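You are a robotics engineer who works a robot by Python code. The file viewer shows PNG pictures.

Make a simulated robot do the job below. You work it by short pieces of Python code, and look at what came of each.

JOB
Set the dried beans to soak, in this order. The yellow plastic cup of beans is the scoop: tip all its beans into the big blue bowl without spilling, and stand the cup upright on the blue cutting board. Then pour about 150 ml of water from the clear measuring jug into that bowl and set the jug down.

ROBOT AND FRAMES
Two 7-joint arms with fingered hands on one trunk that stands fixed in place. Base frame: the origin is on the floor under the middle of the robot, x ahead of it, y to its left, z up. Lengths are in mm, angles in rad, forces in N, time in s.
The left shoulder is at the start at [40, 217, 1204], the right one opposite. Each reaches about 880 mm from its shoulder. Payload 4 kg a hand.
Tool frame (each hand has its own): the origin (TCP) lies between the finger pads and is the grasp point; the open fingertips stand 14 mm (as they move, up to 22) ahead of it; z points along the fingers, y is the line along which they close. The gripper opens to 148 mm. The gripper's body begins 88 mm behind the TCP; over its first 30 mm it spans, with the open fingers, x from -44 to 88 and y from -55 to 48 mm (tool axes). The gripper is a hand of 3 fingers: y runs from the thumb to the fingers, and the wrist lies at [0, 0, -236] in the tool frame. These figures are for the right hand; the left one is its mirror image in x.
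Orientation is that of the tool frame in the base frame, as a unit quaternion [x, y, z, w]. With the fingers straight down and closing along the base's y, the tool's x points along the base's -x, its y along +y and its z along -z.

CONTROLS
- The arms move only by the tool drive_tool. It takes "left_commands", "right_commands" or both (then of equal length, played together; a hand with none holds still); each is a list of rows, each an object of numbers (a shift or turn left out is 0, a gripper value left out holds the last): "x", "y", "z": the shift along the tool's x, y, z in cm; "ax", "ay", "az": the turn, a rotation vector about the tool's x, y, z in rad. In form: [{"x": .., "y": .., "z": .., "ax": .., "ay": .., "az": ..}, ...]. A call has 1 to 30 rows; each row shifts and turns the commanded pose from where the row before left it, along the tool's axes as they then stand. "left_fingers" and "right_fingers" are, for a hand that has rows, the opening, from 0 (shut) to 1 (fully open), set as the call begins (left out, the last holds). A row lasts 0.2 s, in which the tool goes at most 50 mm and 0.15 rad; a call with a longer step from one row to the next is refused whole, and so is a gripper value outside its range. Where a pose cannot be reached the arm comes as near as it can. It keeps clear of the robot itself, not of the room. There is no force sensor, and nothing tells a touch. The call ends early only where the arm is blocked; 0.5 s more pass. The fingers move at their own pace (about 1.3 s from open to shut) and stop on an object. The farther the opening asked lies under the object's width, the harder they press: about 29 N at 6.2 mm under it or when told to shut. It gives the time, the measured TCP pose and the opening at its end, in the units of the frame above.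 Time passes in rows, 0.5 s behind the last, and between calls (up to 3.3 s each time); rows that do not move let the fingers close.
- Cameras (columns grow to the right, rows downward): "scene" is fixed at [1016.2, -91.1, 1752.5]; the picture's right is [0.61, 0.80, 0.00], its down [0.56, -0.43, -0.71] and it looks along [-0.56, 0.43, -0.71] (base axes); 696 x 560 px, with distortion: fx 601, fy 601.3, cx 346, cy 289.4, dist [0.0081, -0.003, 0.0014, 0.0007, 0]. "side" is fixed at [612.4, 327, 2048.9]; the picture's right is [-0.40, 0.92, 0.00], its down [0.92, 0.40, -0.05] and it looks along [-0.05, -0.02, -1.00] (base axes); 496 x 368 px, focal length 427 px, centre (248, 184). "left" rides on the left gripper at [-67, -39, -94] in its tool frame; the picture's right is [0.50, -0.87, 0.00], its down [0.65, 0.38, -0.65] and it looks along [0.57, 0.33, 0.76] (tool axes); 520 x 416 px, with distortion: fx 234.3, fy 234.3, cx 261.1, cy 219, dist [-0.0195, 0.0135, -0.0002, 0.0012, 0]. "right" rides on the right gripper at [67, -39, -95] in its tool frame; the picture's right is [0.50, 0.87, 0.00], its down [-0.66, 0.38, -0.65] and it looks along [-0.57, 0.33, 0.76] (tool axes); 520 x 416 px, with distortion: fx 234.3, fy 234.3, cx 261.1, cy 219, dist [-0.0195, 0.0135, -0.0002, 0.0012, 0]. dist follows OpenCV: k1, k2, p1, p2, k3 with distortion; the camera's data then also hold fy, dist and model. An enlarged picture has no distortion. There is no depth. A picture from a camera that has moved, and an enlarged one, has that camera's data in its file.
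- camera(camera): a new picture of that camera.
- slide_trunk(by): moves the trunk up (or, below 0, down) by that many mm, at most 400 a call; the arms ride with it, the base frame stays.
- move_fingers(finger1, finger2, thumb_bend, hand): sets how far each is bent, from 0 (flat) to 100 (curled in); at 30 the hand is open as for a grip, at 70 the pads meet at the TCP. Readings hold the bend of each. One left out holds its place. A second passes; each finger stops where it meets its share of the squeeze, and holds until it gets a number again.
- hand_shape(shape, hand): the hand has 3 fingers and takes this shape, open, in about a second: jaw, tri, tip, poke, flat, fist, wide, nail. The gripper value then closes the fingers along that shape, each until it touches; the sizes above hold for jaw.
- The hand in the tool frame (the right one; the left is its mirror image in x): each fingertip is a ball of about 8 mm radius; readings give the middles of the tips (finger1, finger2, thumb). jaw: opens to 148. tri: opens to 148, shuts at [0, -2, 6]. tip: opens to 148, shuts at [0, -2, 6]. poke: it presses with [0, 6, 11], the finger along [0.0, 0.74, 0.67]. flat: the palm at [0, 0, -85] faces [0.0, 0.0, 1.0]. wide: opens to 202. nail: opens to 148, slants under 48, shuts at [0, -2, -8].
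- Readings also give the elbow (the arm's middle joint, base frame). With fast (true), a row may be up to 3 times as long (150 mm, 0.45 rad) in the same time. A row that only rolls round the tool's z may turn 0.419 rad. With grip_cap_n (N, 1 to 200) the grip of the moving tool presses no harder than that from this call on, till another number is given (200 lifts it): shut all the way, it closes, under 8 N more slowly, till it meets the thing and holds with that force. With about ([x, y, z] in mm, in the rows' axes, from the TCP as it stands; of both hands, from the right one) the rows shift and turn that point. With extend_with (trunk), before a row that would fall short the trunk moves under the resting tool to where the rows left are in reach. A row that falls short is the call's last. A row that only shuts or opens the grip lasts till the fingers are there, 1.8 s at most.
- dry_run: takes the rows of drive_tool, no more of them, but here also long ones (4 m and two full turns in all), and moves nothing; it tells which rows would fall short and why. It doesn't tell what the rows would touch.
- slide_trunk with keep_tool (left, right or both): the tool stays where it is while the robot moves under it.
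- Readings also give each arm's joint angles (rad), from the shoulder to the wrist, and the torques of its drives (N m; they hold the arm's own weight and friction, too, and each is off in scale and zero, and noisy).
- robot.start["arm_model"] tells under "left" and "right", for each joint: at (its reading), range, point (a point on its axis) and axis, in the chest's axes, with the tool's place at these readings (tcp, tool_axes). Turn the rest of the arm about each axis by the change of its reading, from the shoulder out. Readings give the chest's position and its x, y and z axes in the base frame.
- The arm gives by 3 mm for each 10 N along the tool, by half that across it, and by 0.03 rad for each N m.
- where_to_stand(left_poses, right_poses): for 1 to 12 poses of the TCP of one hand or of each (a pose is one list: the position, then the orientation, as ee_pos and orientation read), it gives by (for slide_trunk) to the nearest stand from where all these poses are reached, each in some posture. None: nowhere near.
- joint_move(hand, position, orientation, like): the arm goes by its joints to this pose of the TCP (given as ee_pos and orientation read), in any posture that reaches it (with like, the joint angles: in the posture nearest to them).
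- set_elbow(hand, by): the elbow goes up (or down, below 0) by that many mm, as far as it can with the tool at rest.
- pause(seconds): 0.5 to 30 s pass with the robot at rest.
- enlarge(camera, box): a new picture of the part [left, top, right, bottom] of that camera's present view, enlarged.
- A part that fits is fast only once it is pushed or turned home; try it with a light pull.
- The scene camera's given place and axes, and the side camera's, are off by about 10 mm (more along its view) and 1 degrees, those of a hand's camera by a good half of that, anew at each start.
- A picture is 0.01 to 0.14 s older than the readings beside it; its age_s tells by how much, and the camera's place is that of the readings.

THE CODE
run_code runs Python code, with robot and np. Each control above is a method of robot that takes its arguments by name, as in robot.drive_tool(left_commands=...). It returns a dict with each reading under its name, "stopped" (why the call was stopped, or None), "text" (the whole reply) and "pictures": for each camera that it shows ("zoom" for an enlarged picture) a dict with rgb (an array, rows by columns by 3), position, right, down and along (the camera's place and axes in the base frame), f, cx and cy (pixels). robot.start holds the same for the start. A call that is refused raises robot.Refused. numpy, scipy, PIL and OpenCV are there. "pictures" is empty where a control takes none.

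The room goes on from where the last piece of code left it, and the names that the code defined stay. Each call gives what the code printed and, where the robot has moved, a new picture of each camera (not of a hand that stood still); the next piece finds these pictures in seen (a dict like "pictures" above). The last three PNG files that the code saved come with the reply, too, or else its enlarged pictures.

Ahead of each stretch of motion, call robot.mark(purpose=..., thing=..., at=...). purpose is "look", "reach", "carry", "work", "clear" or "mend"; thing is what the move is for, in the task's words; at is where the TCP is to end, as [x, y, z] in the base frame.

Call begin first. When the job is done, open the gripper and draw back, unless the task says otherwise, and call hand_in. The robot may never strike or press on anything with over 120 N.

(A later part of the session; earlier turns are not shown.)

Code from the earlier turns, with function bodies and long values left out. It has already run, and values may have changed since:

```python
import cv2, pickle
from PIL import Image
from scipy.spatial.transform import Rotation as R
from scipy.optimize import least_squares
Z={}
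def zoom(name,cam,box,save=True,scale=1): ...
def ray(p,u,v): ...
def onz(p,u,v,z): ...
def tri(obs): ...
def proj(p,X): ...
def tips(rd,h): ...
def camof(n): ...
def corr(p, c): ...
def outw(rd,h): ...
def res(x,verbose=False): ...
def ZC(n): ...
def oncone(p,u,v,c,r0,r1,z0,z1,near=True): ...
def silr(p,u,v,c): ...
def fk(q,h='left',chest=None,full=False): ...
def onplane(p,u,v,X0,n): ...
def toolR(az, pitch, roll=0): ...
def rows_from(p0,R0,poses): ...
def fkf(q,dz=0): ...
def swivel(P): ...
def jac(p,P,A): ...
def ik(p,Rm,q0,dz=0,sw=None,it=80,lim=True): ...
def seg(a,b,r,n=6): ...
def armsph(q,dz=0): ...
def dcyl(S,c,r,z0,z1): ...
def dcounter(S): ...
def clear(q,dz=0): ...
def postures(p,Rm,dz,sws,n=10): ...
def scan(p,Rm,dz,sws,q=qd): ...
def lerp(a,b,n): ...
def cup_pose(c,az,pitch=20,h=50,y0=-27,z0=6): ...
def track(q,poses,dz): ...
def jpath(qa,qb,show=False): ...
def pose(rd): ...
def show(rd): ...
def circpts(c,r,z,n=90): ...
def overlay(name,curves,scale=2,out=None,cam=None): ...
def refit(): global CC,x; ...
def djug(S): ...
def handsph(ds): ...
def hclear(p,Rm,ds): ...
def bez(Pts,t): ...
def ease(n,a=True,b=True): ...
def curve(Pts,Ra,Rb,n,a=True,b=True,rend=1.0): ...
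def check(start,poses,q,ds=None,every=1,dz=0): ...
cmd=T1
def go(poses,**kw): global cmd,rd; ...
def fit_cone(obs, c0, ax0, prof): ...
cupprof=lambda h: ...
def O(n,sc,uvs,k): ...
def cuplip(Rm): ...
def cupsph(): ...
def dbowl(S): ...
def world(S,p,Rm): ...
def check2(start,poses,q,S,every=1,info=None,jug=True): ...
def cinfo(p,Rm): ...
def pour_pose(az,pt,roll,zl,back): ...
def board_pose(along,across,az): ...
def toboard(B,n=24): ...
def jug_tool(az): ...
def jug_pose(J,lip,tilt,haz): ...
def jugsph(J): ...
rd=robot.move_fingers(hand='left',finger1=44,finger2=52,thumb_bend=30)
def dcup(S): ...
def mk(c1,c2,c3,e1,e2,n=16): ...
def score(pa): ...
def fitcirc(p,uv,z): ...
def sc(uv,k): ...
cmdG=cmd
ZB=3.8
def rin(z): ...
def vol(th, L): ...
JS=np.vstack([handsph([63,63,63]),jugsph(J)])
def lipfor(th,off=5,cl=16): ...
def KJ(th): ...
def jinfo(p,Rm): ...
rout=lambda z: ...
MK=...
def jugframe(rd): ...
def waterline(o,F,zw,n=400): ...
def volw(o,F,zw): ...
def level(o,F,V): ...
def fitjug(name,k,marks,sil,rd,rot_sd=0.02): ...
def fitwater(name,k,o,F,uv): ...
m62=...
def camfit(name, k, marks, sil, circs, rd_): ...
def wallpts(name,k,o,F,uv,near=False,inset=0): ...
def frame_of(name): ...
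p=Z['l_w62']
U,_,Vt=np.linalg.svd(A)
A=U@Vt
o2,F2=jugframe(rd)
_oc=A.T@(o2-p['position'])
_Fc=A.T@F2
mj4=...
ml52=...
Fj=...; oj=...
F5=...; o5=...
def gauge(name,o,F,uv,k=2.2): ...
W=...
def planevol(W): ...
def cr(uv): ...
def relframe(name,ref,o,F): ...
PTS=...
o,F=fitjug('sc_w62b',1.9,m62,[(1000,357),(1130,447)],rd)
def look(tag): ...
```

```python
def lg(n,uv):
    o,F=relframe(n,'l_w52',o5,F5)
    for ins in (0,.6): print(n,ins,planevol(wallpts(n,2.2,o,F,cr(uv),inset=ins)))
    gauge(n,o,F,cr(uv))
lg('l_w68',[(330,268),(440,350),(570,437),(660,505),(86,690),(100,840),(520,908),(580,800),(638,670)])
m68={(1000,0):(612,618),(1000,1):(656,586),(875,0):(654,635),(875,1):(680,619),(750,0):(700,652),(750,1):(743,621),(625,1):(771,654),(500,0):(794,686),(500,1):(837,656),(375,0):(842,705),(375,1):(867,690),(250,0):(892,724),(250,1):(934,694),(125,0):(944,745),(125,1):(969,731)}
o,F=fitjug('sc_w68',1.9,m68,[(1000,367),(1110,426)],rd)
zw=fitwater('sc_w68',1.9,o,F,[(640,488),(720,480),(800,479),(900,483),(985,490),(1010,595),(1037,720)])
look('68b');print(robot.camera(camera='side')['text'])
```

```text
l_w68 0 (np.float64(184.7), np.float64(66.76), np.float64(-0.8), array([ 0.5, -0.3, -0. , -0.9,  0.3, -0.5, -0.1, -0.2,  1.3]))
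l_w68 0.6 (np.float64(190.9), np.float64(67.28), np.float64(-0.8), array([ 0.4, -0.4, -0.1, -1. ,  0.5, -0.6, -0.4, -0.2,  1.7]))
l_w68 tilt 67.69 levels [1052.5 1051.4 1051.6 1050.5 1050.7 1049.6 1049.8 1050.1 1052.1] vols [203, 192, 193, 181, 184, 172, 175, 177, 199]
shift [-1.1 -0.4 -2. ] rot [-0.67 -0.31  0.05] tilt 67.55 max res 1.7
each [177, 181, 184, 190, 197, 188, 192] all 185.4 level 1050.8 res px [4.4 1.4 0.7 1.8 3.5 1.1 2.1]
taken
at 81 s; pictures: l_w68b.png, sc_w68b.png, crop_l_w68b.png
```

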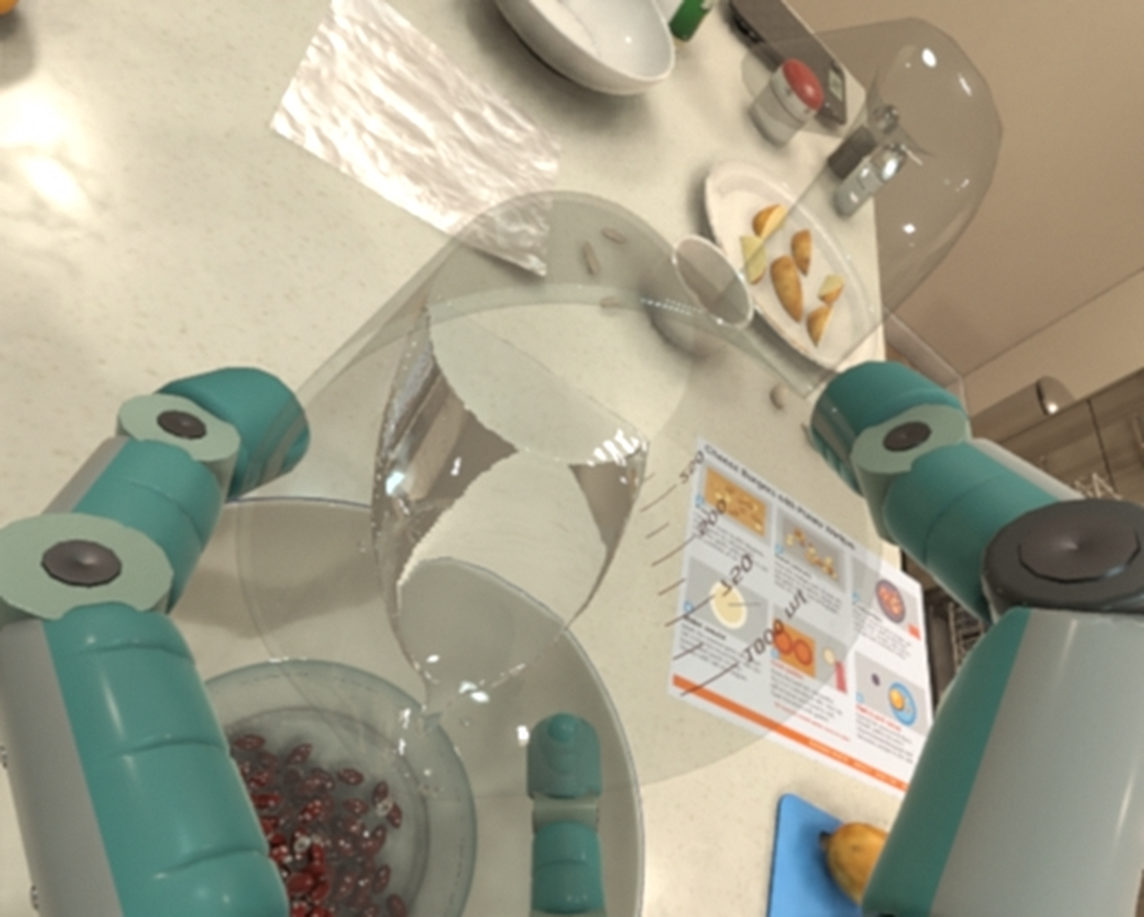

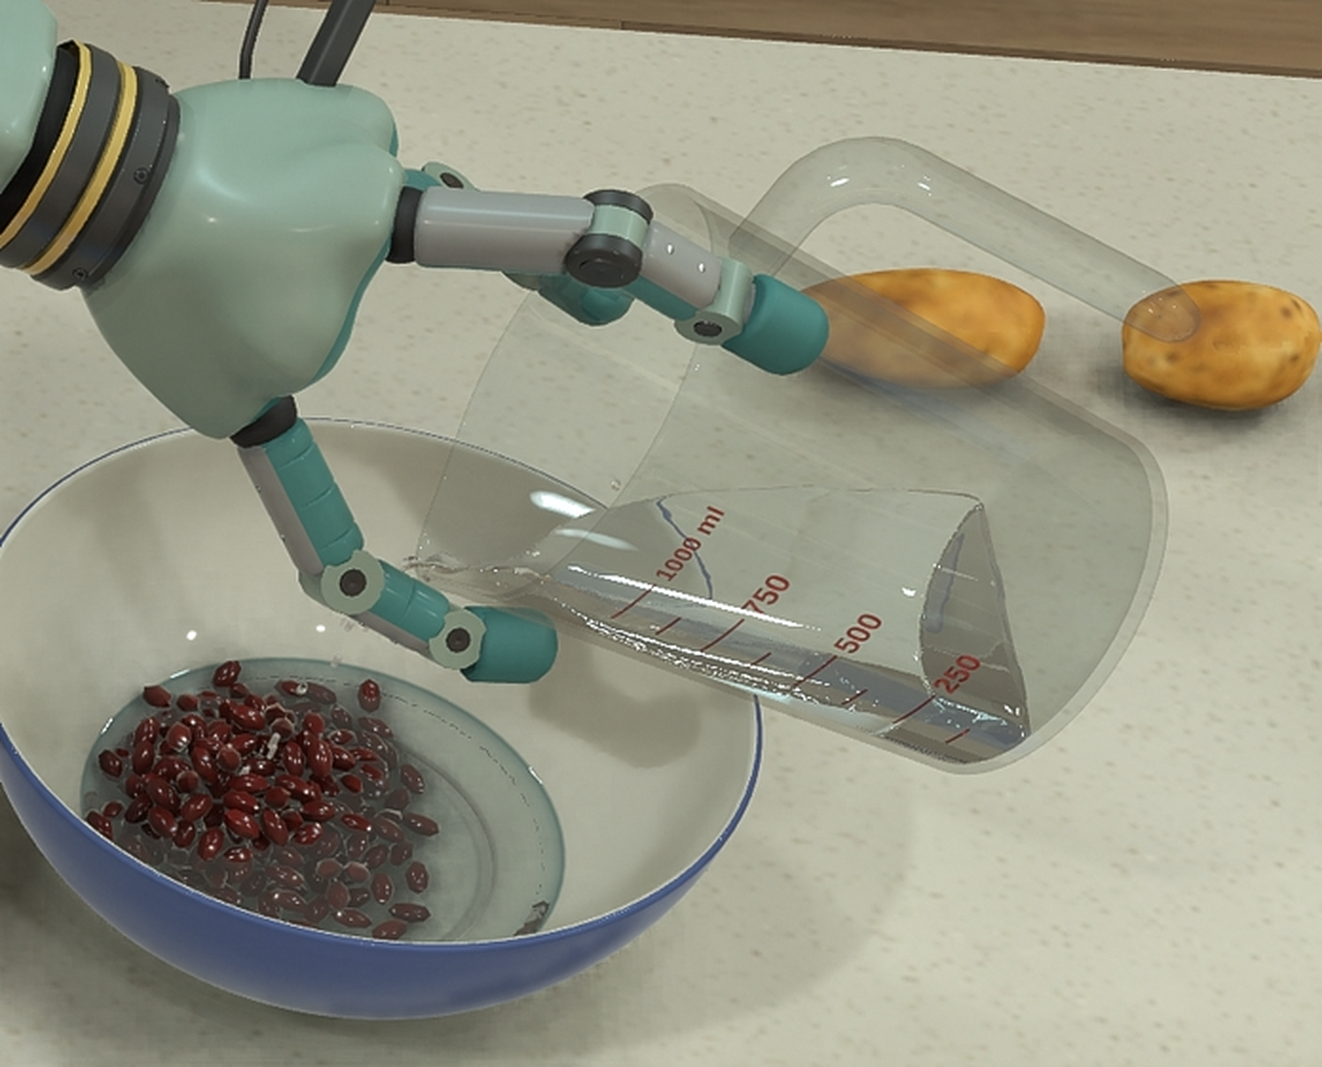

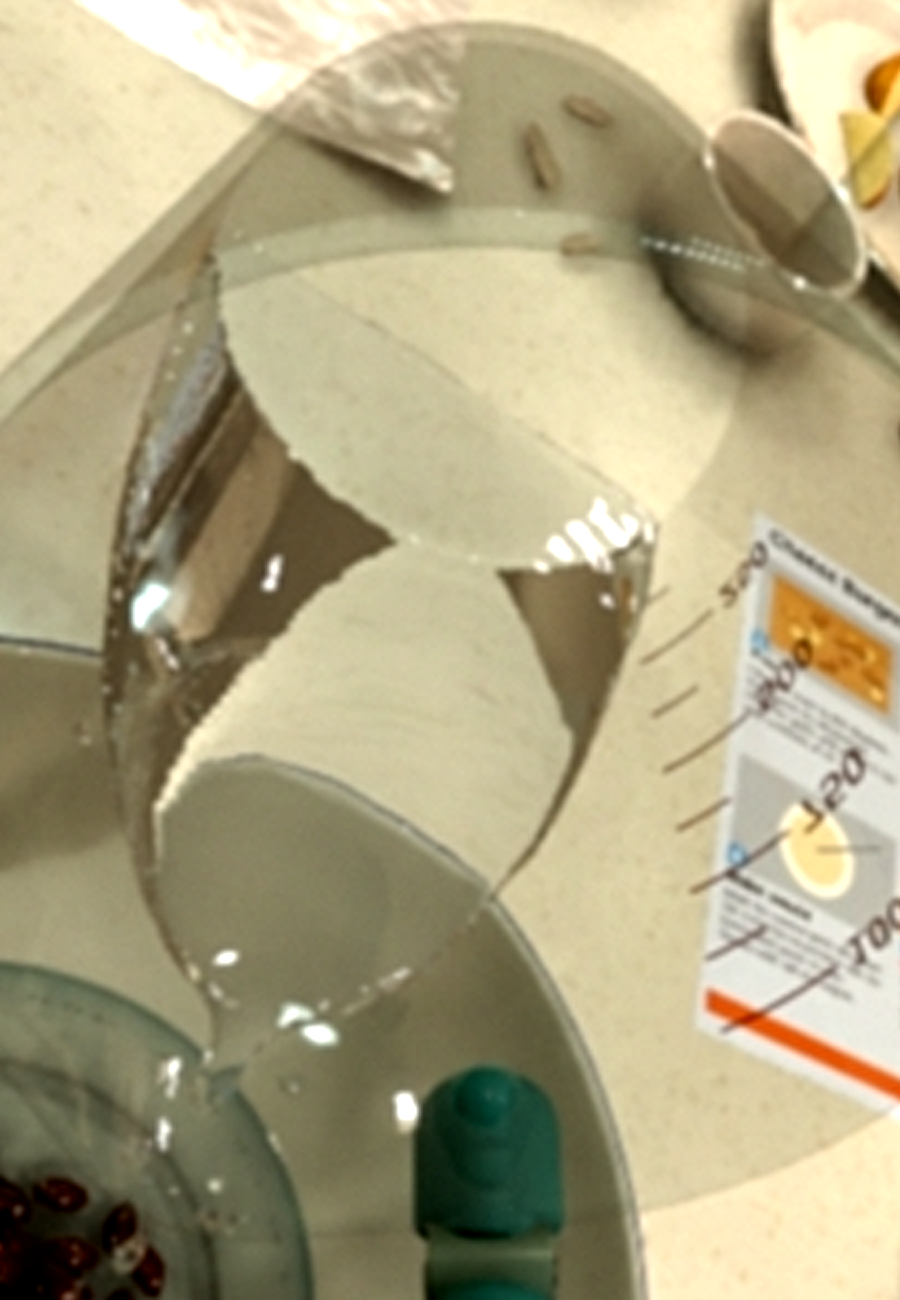

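```python
uv=[(300,270),(430,365),(560,452),(650,518),(104,690),(140,880),(500,885),(565,790),(625,650)]
lg('l_w68b',uv)
o_,F_=relframe('l_w68b','l_w52',o5,F5);V1=planevol(wallpts('l_w68b',2.2,o_,F_,cr(uv)))[0]
zw=fitwater('sc_w68b',1.9,o,F,[(650,498),(720,488),(800,485),(900,489),(978,497),(1004,600),(1029,730)]);V2=volw(o,F,zw)
Vn=(V1+V2)/2;th0=67.3
from scipy.optimize import brentq
Lr=lambda th:122*np.cos(np.radians(th))-rin(122)*np.sin(np.radians(th))
dl=brentq(lambda d:vol(th0,Lr(th0)+d)-Vn,-10,10);ths=brentq(lambda t:vol(t,Lr(t)+dl)-134,60,80)
print(Vn,dl,ths)
TH=68+min(ths-th0,3.0)
go([KJ(t) for t in np.linspace(68,TH,8)[1:]]+[KJ(TH)]*12);print(TH,jinfo(*pose(rd)))
look('70')
```

```text
l_w68b 0 (np.float64(152.8), np.float64(66.58), np.float64(-1.2), array([ 0.4, -0.3,  0. , -0.6,  0.1, -0.3, -0.2,  0.4,  0.6]))
l_w68b 0.6 (np.float64(158.0), np.float64(67.09), np.float64(-1.2), array([ 0.3, -0.4, -0.1, -0.7,  0.4, -0.5, -0.4,  0.4,  1. ]))
l_w68b tilt 67.73 levels [1049.9 1048.8 1048.7 1047.8 1047.8 1046.7 1046.6 1047.5 1048.4] vols [172, 161, 160, 152, 151, 141, 140, 149, 157]
each [155, 164, 170, 173, 172, 167, 188] all 164.7 level 1048.8 res px [5.3 0.8 2.1 2.6 1.9 0.6 1.6]
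158.72677874088978 0.42189078183573636 69.34066909196648
err [-0.  -1.6 -0.1] [-0.21 -0.   -0.05]
t 89.5 stopped None pos [600.4, 647.3, 1101.7] quat [0.666, -0.481, 0.108, -0.56] open 108.4 bend [40.0, 40.0, 42.0] 
 tips [[-54.4, 33.3, 6.0], [53.4, 33.3, 6.3], [-0.6, -60.1, 6.0]] 
 q [ 1.773  1.297 -1.885  1.662  0.738 -1.292 -1.688] sw 83 elbow [167.2, 560.0, 1223.7] chest [5.5, 2.8, 1204.6] 
 tq [14.73, -4.94, 6.74, -0.59, -1.19, -0.61, -0.15] {'jug': 133, 'ctr': 180, 'bowl': 93, 'rh': 368}
70.04066909196648 tilt 69.90 lip [   7.    5. 1041.]
at 91 s; pictures: scene, side, l_w70.png, sc_w70.png, crop_l_w70.png
```

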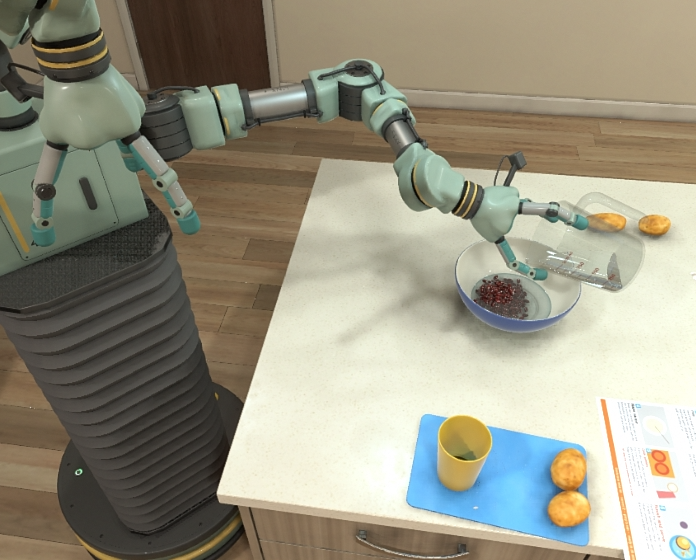

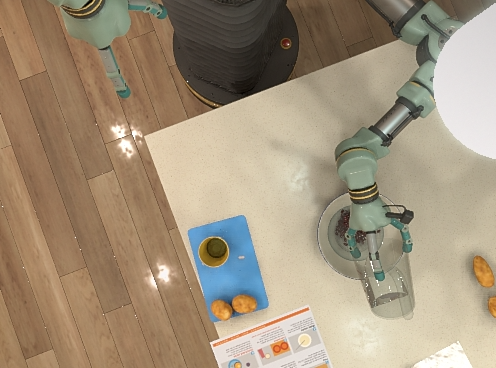

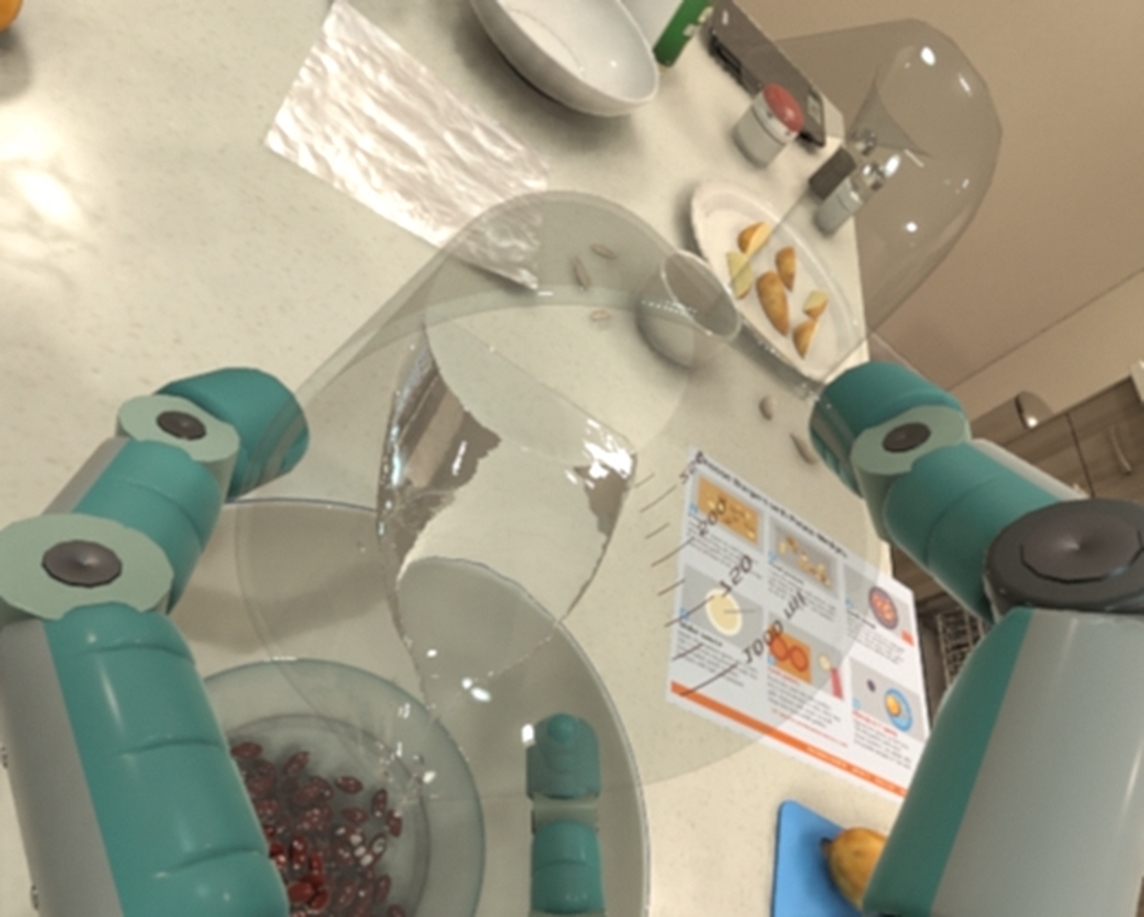

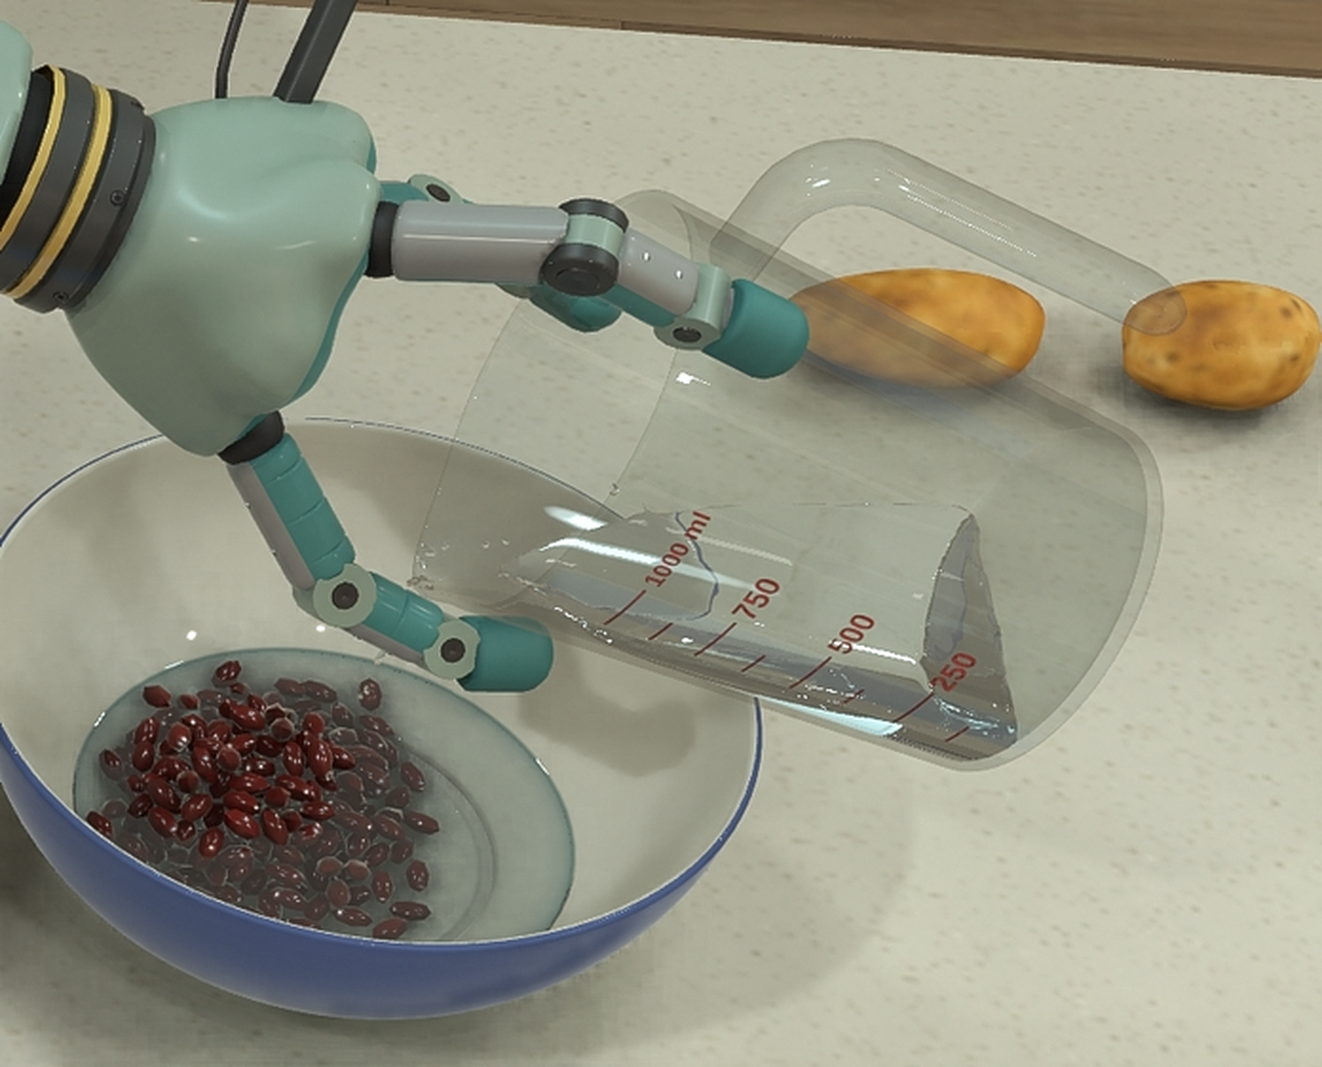

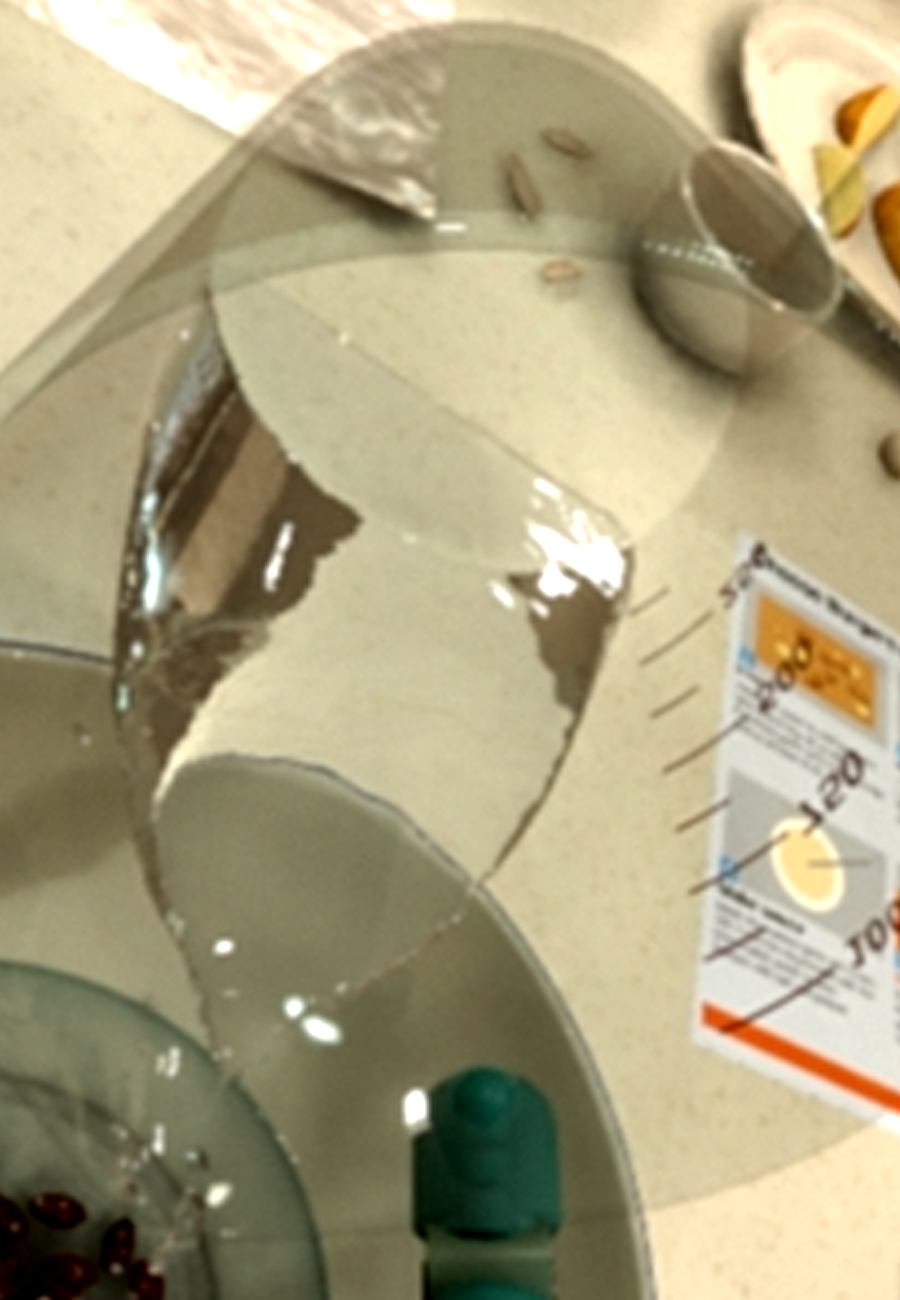

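```python
uv=[(280,293),(420,385),(560,485),(622,535),(113,690),(150,880),(490,872),(552,775),(612,635)]
lg('l_w70',uv)
o_,F_=relframe('l_w70','l_w52',o5,F5);V1=planevol(wallpts('l_w70',2.2,o_,F_,cr(uv)))[0]
m70={(1000,0):(603,626),(1000,1):(645,591),(875,0):(649,641),(875,1):(673,624),(750,0):(695,657),(750,1):(736,623),(625,0):(741,673),(625,1):(766,656),(500,0):(790,689),(500,1):(831,658),(375,1):(864,689),(250,0):(892,724),(250,1):(932,693),(125,0):(946,742),(125,1):(969,727)}
o,F=fitjug('sc_w70',1.9,m70,[(1000,368),(1110,419)],rd)
zw=fitwater('sc_w70',1.9,o,F,[(640,514),(740,506),(820,503),(900,504),(971,512),(995,620),(1017,738)]);V2=volw(o,F,zw);print(V1,V2)
if (V1+V2)/2<142:
    go([KJ(t) for t in (69,67,64,61,58,55,52,49,46.5,45)]);print(jinfo(*pose(rd)))
    zoom('l_w45','left',[60,0,470,328],scale=2.2);zoom('sc_w45','scene',[445,150,665,345],scale=1.9)
    n='l_w45';im=cv2.resize(Z[n]['rgb'],None,fx=2.2,fy=2.2,interpolation=cv2.INTER_CUBIC)[180:830,320:770];im=cv2.resize(im,None,fx=2,fy=2,interpolation=cv2.INTER_CUBIC)
    Image.fromarray(np.clip((im-150.)*1.6+130,0,255).astype(np.uint8)).save('crop_'+n+'.png')
```

```text
l_w70 0 (np.float64(126.1), np.float64(68.45), np.float64(-1.6), array([-0.1,  0.5,  0. , -1.1,  0.1, -0.3, -0.1,  0.3,  0.8]))
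l_w70 0.6 (np.float64(130.7), np.float64(68.95), np.float64(-1.6), array([-0.2,  0.4, -0.1, -1.2,  0.3, -0.5, -0.3,  0.3,  1.2]))
l_w70 tilt 69.78 levels [1046.7 1046.7 1045.5 1044.  1044.8 1043.6 1043.3 1044.  1045.2] vols [144, 143, 132, 118, 126, 115, 113, 119, 130]
shift [-0.9 -0.6 -1.6] rot [-0.78 -0.55  0.24] tilt 69.77 max res 2.0
each [124, 125, 130, 136, 136, 139, 151] all 128.9 level 1045.8 res px [2.8 2.2 1.3 3.1 1.8 3.6 1.7]
126.1 128.90510784821598
err [-0.2 -1.9 -0.4] [-0.03 -0.    0.03]
t 97.4 stopped None pos [616.4, 662.2, 1148.9] quat [0.75, -0.542, 0.071, -0.373] open 108.4 bend [40.0, 40.0, 42.0] 
 tips [[-54.6, 33.0, 5.4], [53.4, 33.3, 6.3], [-0.1, -61.7, 7.2]] 
 q [ 2.011  1.107 -1.88   1.178  1.534 -1.405 -2.299] sw 89 elbow [213.4, 531.5, 1273.0] chest [5.5, 2.9, 1201.0] 
 tq [16.52, -10.2, 5.5, -1.13, -0.72, 0.43, -0.19] {'jug': 241, 'ctr': 267, 'bowl': 180, 'rh': 340}
tilt 44.98 lip [   7.    5. 1110.]
at 97 s; pictures: scene, left, side, l_w45.png, sc_w45.png, crop_l_w45.png
```

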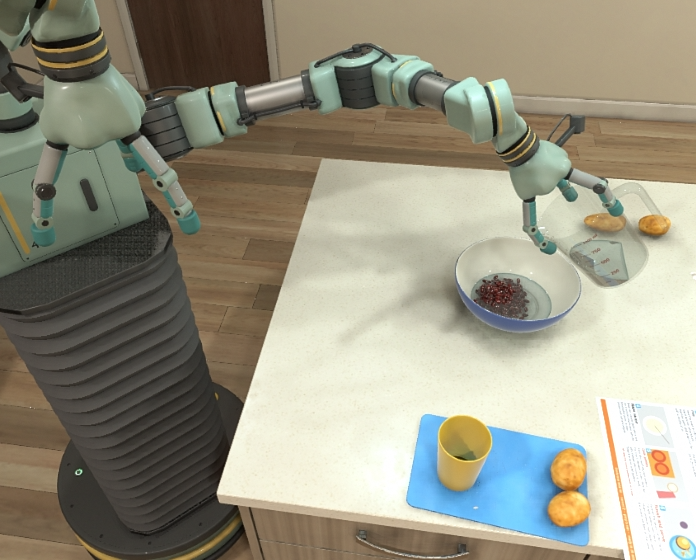

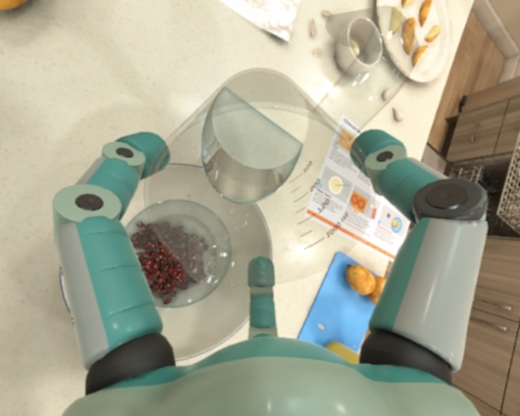

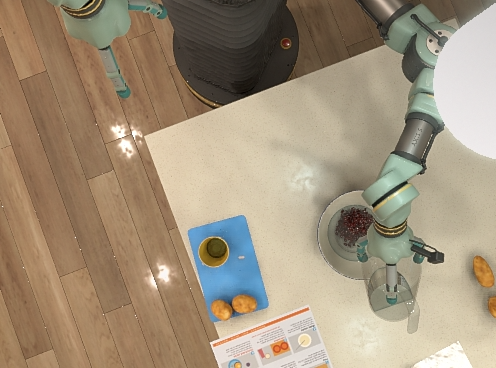

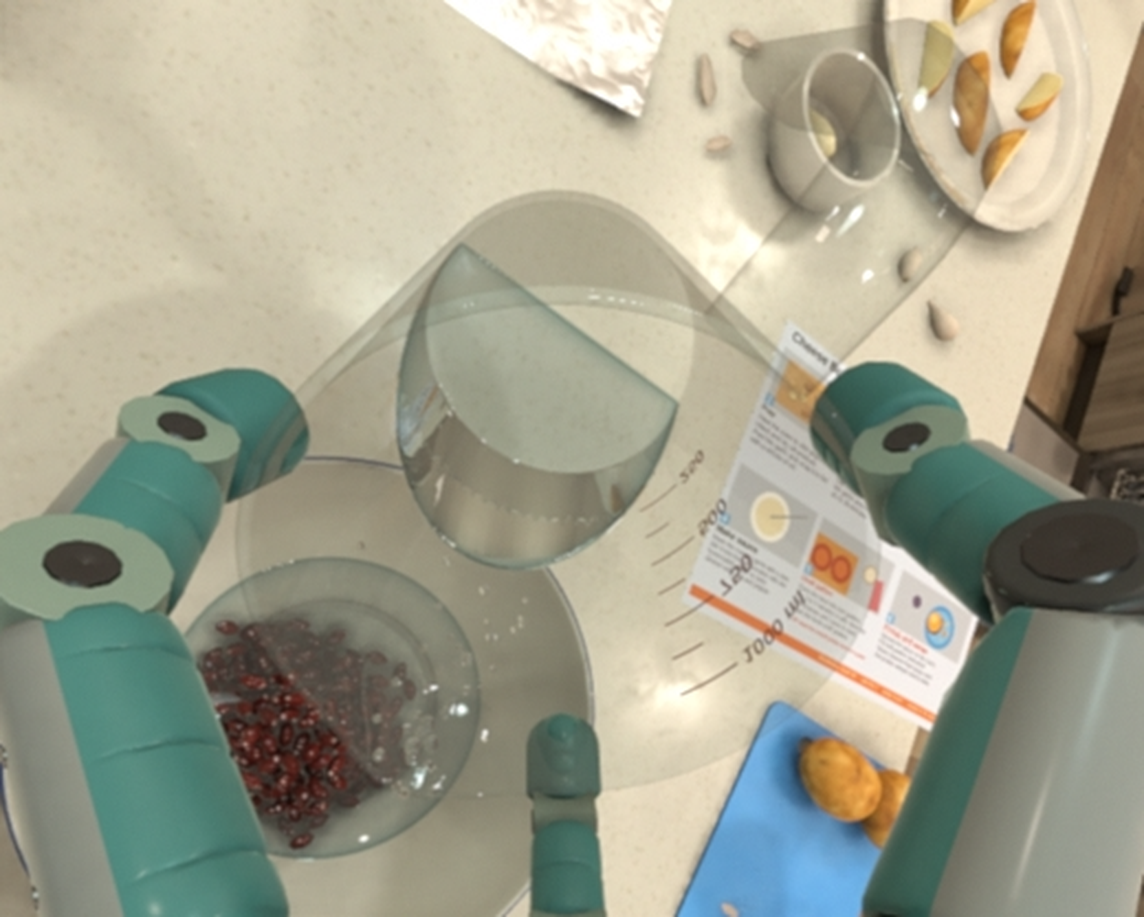

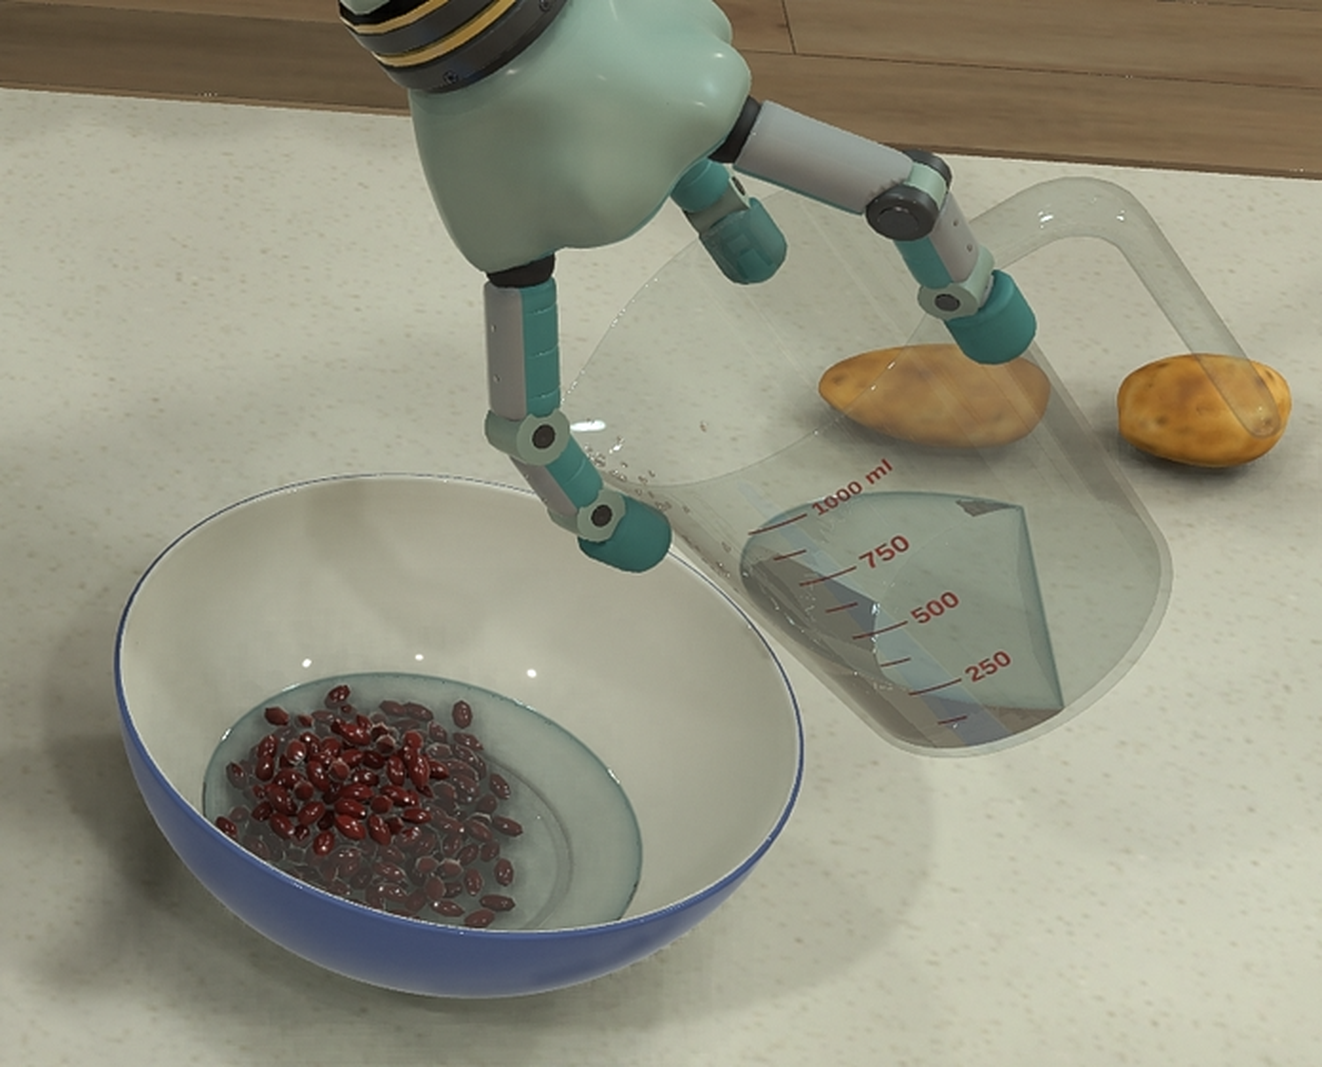

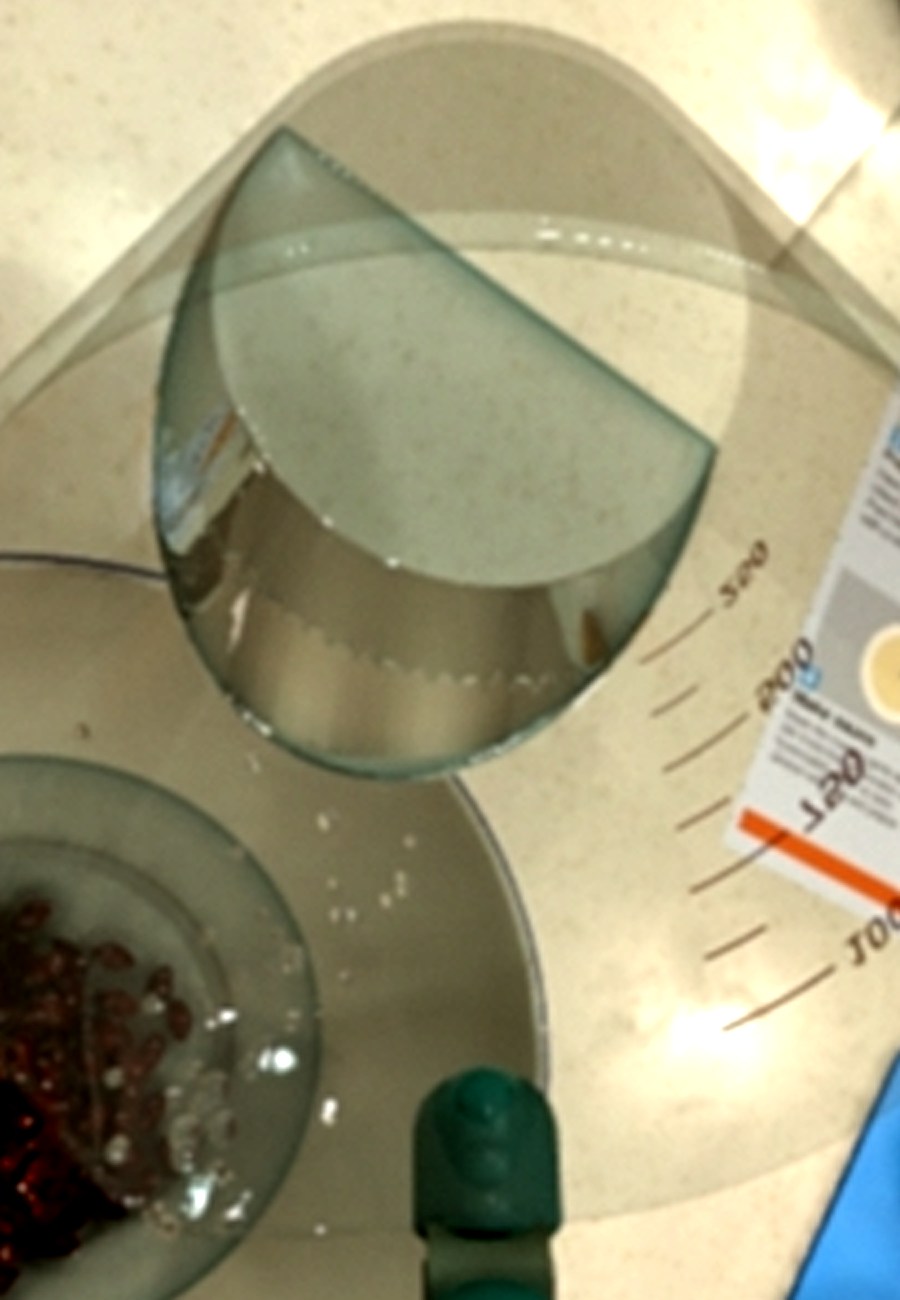

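```python
lg('l_w45',[(283,124),(420,228),(560,330),(718,450),(151,470),(185,625),(270,742),(380,780),(500,758),(610,672),(680,560)])
m45={(1000,0):(749,535),(1000,1):(807,515),(875,0):(774,560),(875,1):(806,550),(750,0):(799,585),(750,1):(856,567),(625,0):(825,611),(625,1):(858,604),(500,0):(852,637),(500,1):(908,622),(375,0):(880,665),(375,1):(911,659),(250,0):(909,694),(250,1):(962,680),(125,0):(938,723),(125,1):(967,717)}
o,F=fitjug('sc_w45',1.9,m45,[(1090,430),(1150,521)],rd)
zw=fitwater('sc_w45',1.9,o,F,[(740,567),(790,510),(890,491),(970,497),(1024,506),(1043,605),(1064,708),(1000,710)])
pb=ZC('sc_w45');uvb=sc([(203,805),(250,712),(380,672),(500,692),(590,752),(642,855),(625,915)],1.9)
pl_=ZC('l_w45');uvl=sc([(330,557),(430,595),(481,700),(440,795),(310,859),(220,601)],2.2)
for z_ in (936,938,940,942,944,946): print(z_,fitcirc(pb,uvb,z_),fitcirc(pl_,uvl,z_))
print('rim',fitcirc(pb,sc([(114,660),(400,473),(804,742),(520,938),(200,522),(700,580)],1.9),1005))
```

```text
l_w45 0 (np.float64(133.1), np.float64(43.35), np.float64(1.4), array([ 0.9, -0.2, -1. ,  0.5, -0.2, -0.5,  0.4, -0.1,  0.2,  0.2, -0.2]))
l_w45 0.6 (np.float64(139.0), np.float64(43.87), np.float64(1.6), array([ 0.6, -0.6, -1.5,  1.3,  0.8, -0.3,  0.2, -0.5, -0.1,  0.1,  0.1]))
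l_w45 tilt 44.95 levels [1066.9 1066.3 1065.9 1068.1 1064.3 1063.7 1064.7 1064.5 1065.5 1066.4 1066.7] vols [142, 137, 135, 151, 123, 119, 125, 124, 132, 138, 141]
shift [-1.6 -0.6 -1.5] rot [-0.65 -0.13  0.45] tilt 44.62 max res 1.3
each [122, 132, 139, 137, 142, 138, 135, 123] all 135.5 level 1066.6 res px [6.1 2.  1.2 0.7 4.4 1.3 0.7 4. ]
936 (array([561.227, 623.891,  73.612]), np.float64(1.04)) (array([568.452, 614.863,  73.549]), np.float64(1.46))
938 (array([562.347, 622.134,  73.43 ]), np.float64(1.04)) (array([568.433, 615.245,  73.113]), np.float64(1.45))
940 (array([563.467, 620.378,  73.248]), np.float64(1.03)) (array([568.413, 615.627,  72.676]), np.float64(1.44))
942 (array([564.586, 618.622,  73.066]), np.float64(1.03)) (array([568.394, 616.009,  72.239]), np.float64(1.44))
944 (array([565.706, 616.866,  72.884]), np.float64(1.03)) (array([568.375, 616.391,  71.802]), np.float64(1.43))
946 (array([566.826, 615.109,  72.702]), np.float64(1.03)) (array([568.356, 616.773,  71.366]), np.float64(1.42))
rim (array([565.467, 615.592, 109.225]), np.float64(1.58))
at 97 s; pictures: none, as the robot has not moved
```

```python
tgt=cmdG[0]+[0,0,22]
back=curve([cmd[0],cmd[0]+[-25,-110,55],cmdG[0]+[15,75,170],cmdG[0]+[0,0,110],tgt],cmd[1],cmdG[1],22,rend=.9)
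back=back[:-1]+[(cmdG[0]+[0,0,h],cmdG[1]) for h in (20,12,6,2,-0.3)]
print('bowl',min(dbowl(world(JS,*P_)) for P_ in back),'cup',min(dcup(world(JS,*P_)) for P_ in back))
check2(cmd,back,np.array(rd['left_joint angles']),JS,4,jinfo,jug=False)
t_=robot.dry_run(left_commands=rows_from(*cmd,back))['text'];print(t_)
assert min(dbowl(world(JS,*P_)) for P_ in back)>17 and 'every row' in t_
robot.mark(purpose='carry',thing='clear measuring jug',at=cmdG[0].round().tolist())
go(back)
zoom('l_j5','left',[60,0,470,328],scale=2.2)
zoom('sc_lv1','scene',[318,328,394,396],scale=1.8)
```

```text
bowl 21.27818339728901 cup 135.80153195339292
0  [ 615.  656. 1153.] 9 0.015 [ 2.    1.09 -1.88  1.15  1.56 -1.41 -2.31] sw 89 arm: jug - rh 337 ctr 267 bowl 197 | hand: jug - bowl 21 ctr 110 tilt 44.11 lip [   5.   -2. 1115.]
4  [ 595.  586. 1177.] 25 0.039 [ 2.11  1.05 -1.9   1.29  1.77 -1.69 -2.11] sw 90 arm: jug - rh 332 ctr 287 bowl 212 | hand: jug - bowl 50 ctr 128 tilt 37.05 lip [ -18.  -75. 1147.]
8  [ 559.  472. 1190.] 32 0.051 [ 2.23  0.96 -1.96  1.47  2.14 -1.96 -1.76] sw 86 arm: jug - rh 255 ctr 302 bowl 244 | hand: jug - bowl 50 ctr 137 tilt 26.23 lip [ -58. -192. 1172.]
12  [ 525.  367. 1169.] 25 0.052 [ 2.26  0.86 -2.02  1.59  2.42 -1.98 -1.53] sw 79 arm: jug - rh 190 ctr 310 bowl 267 | hand: jug - bowl 84 ctr 115 tilt 14.16 lip [ -93. -298. 1165.]
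16  [ 509.  313. 1119.] 16 0.043 [ 2.17  0.82 -2.02  1.62  2.52 -1.9  -1.5 ] sw 76 arm: jug - rh 170 ctr 264 bowl 230 | hand: jug - bowl 117 ctr 71 tilt 3.35 lip [-108. -352. 1129.]
20  [ 506.  301. 1074.] 9 0.000 [ 2.07  0.83 -2.    1.65  2.46 -1.81 -1.52] sw 76 arm: jug - rh 167 ctr 219 bowl 194 | hand: jug - bowl 132 ctr 29 tilt 0.36 lip [-111. -364. 1088.]
24  [ 506.  301. 1048.] 4 0.000 [ 2.02  0.84 -2.    1.67  2.4  -1.75 -1.53] sw 75 arm: jug - rh 172 ctr 192 bowl 174 | hand: jug - bowl 130 ctr 2 tilt 0.36 lip [-111. -364. 1061.]
25  [ 506.  301. 1045.] 2 0.000 [ 2.01  0.84 -2.    1.67  2.39 -1.75 -1.53] sw 75 arm: jug - rh 172 ctr 190 bowl 172 | hand: jug - bowl 130 ctr 0 tilt 0.36 lip [-111. -364. 1059.]
every row is in reach
left fingertips at the last pose, as now bent (base frame): [[458.0, 341.0, 1039.0], [492.0, 238.0, 1039.0], [565.0, 319.0, 1039.0]]
err [ 1.3 -0.7  1.1] [-0.07 -0.09 -0.07]
t 103.3 stopped None pos [507.3, 300.1, 1046.3] quat [0.81, -0.586, 0.001, 0.0] open 108.4 bend [40.0, 40.0, 42.0] 
 tips [[-54.6, 33.0, 5.4], [53.4, 33.3, 6.3], [-0.1, -61.7, 7.2]] 
 q [ 2.021  0.845 -1.997  1.7    2.389 -1.749 -1.508] sw 76 elbow [280.5, 470.8, 1309.5] chest [5.3, 2.4, 1205.1] 
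 tq [17.9, -4.98, 5.21, -1.47, -0.01, -0.07, -0.11] {'jug': 51, 'ctr': 195, 'bowl': 180, 'rh': 171}
at 103 s; pictures: scene, left, side, l_j5.png, sc_lv1.png
```

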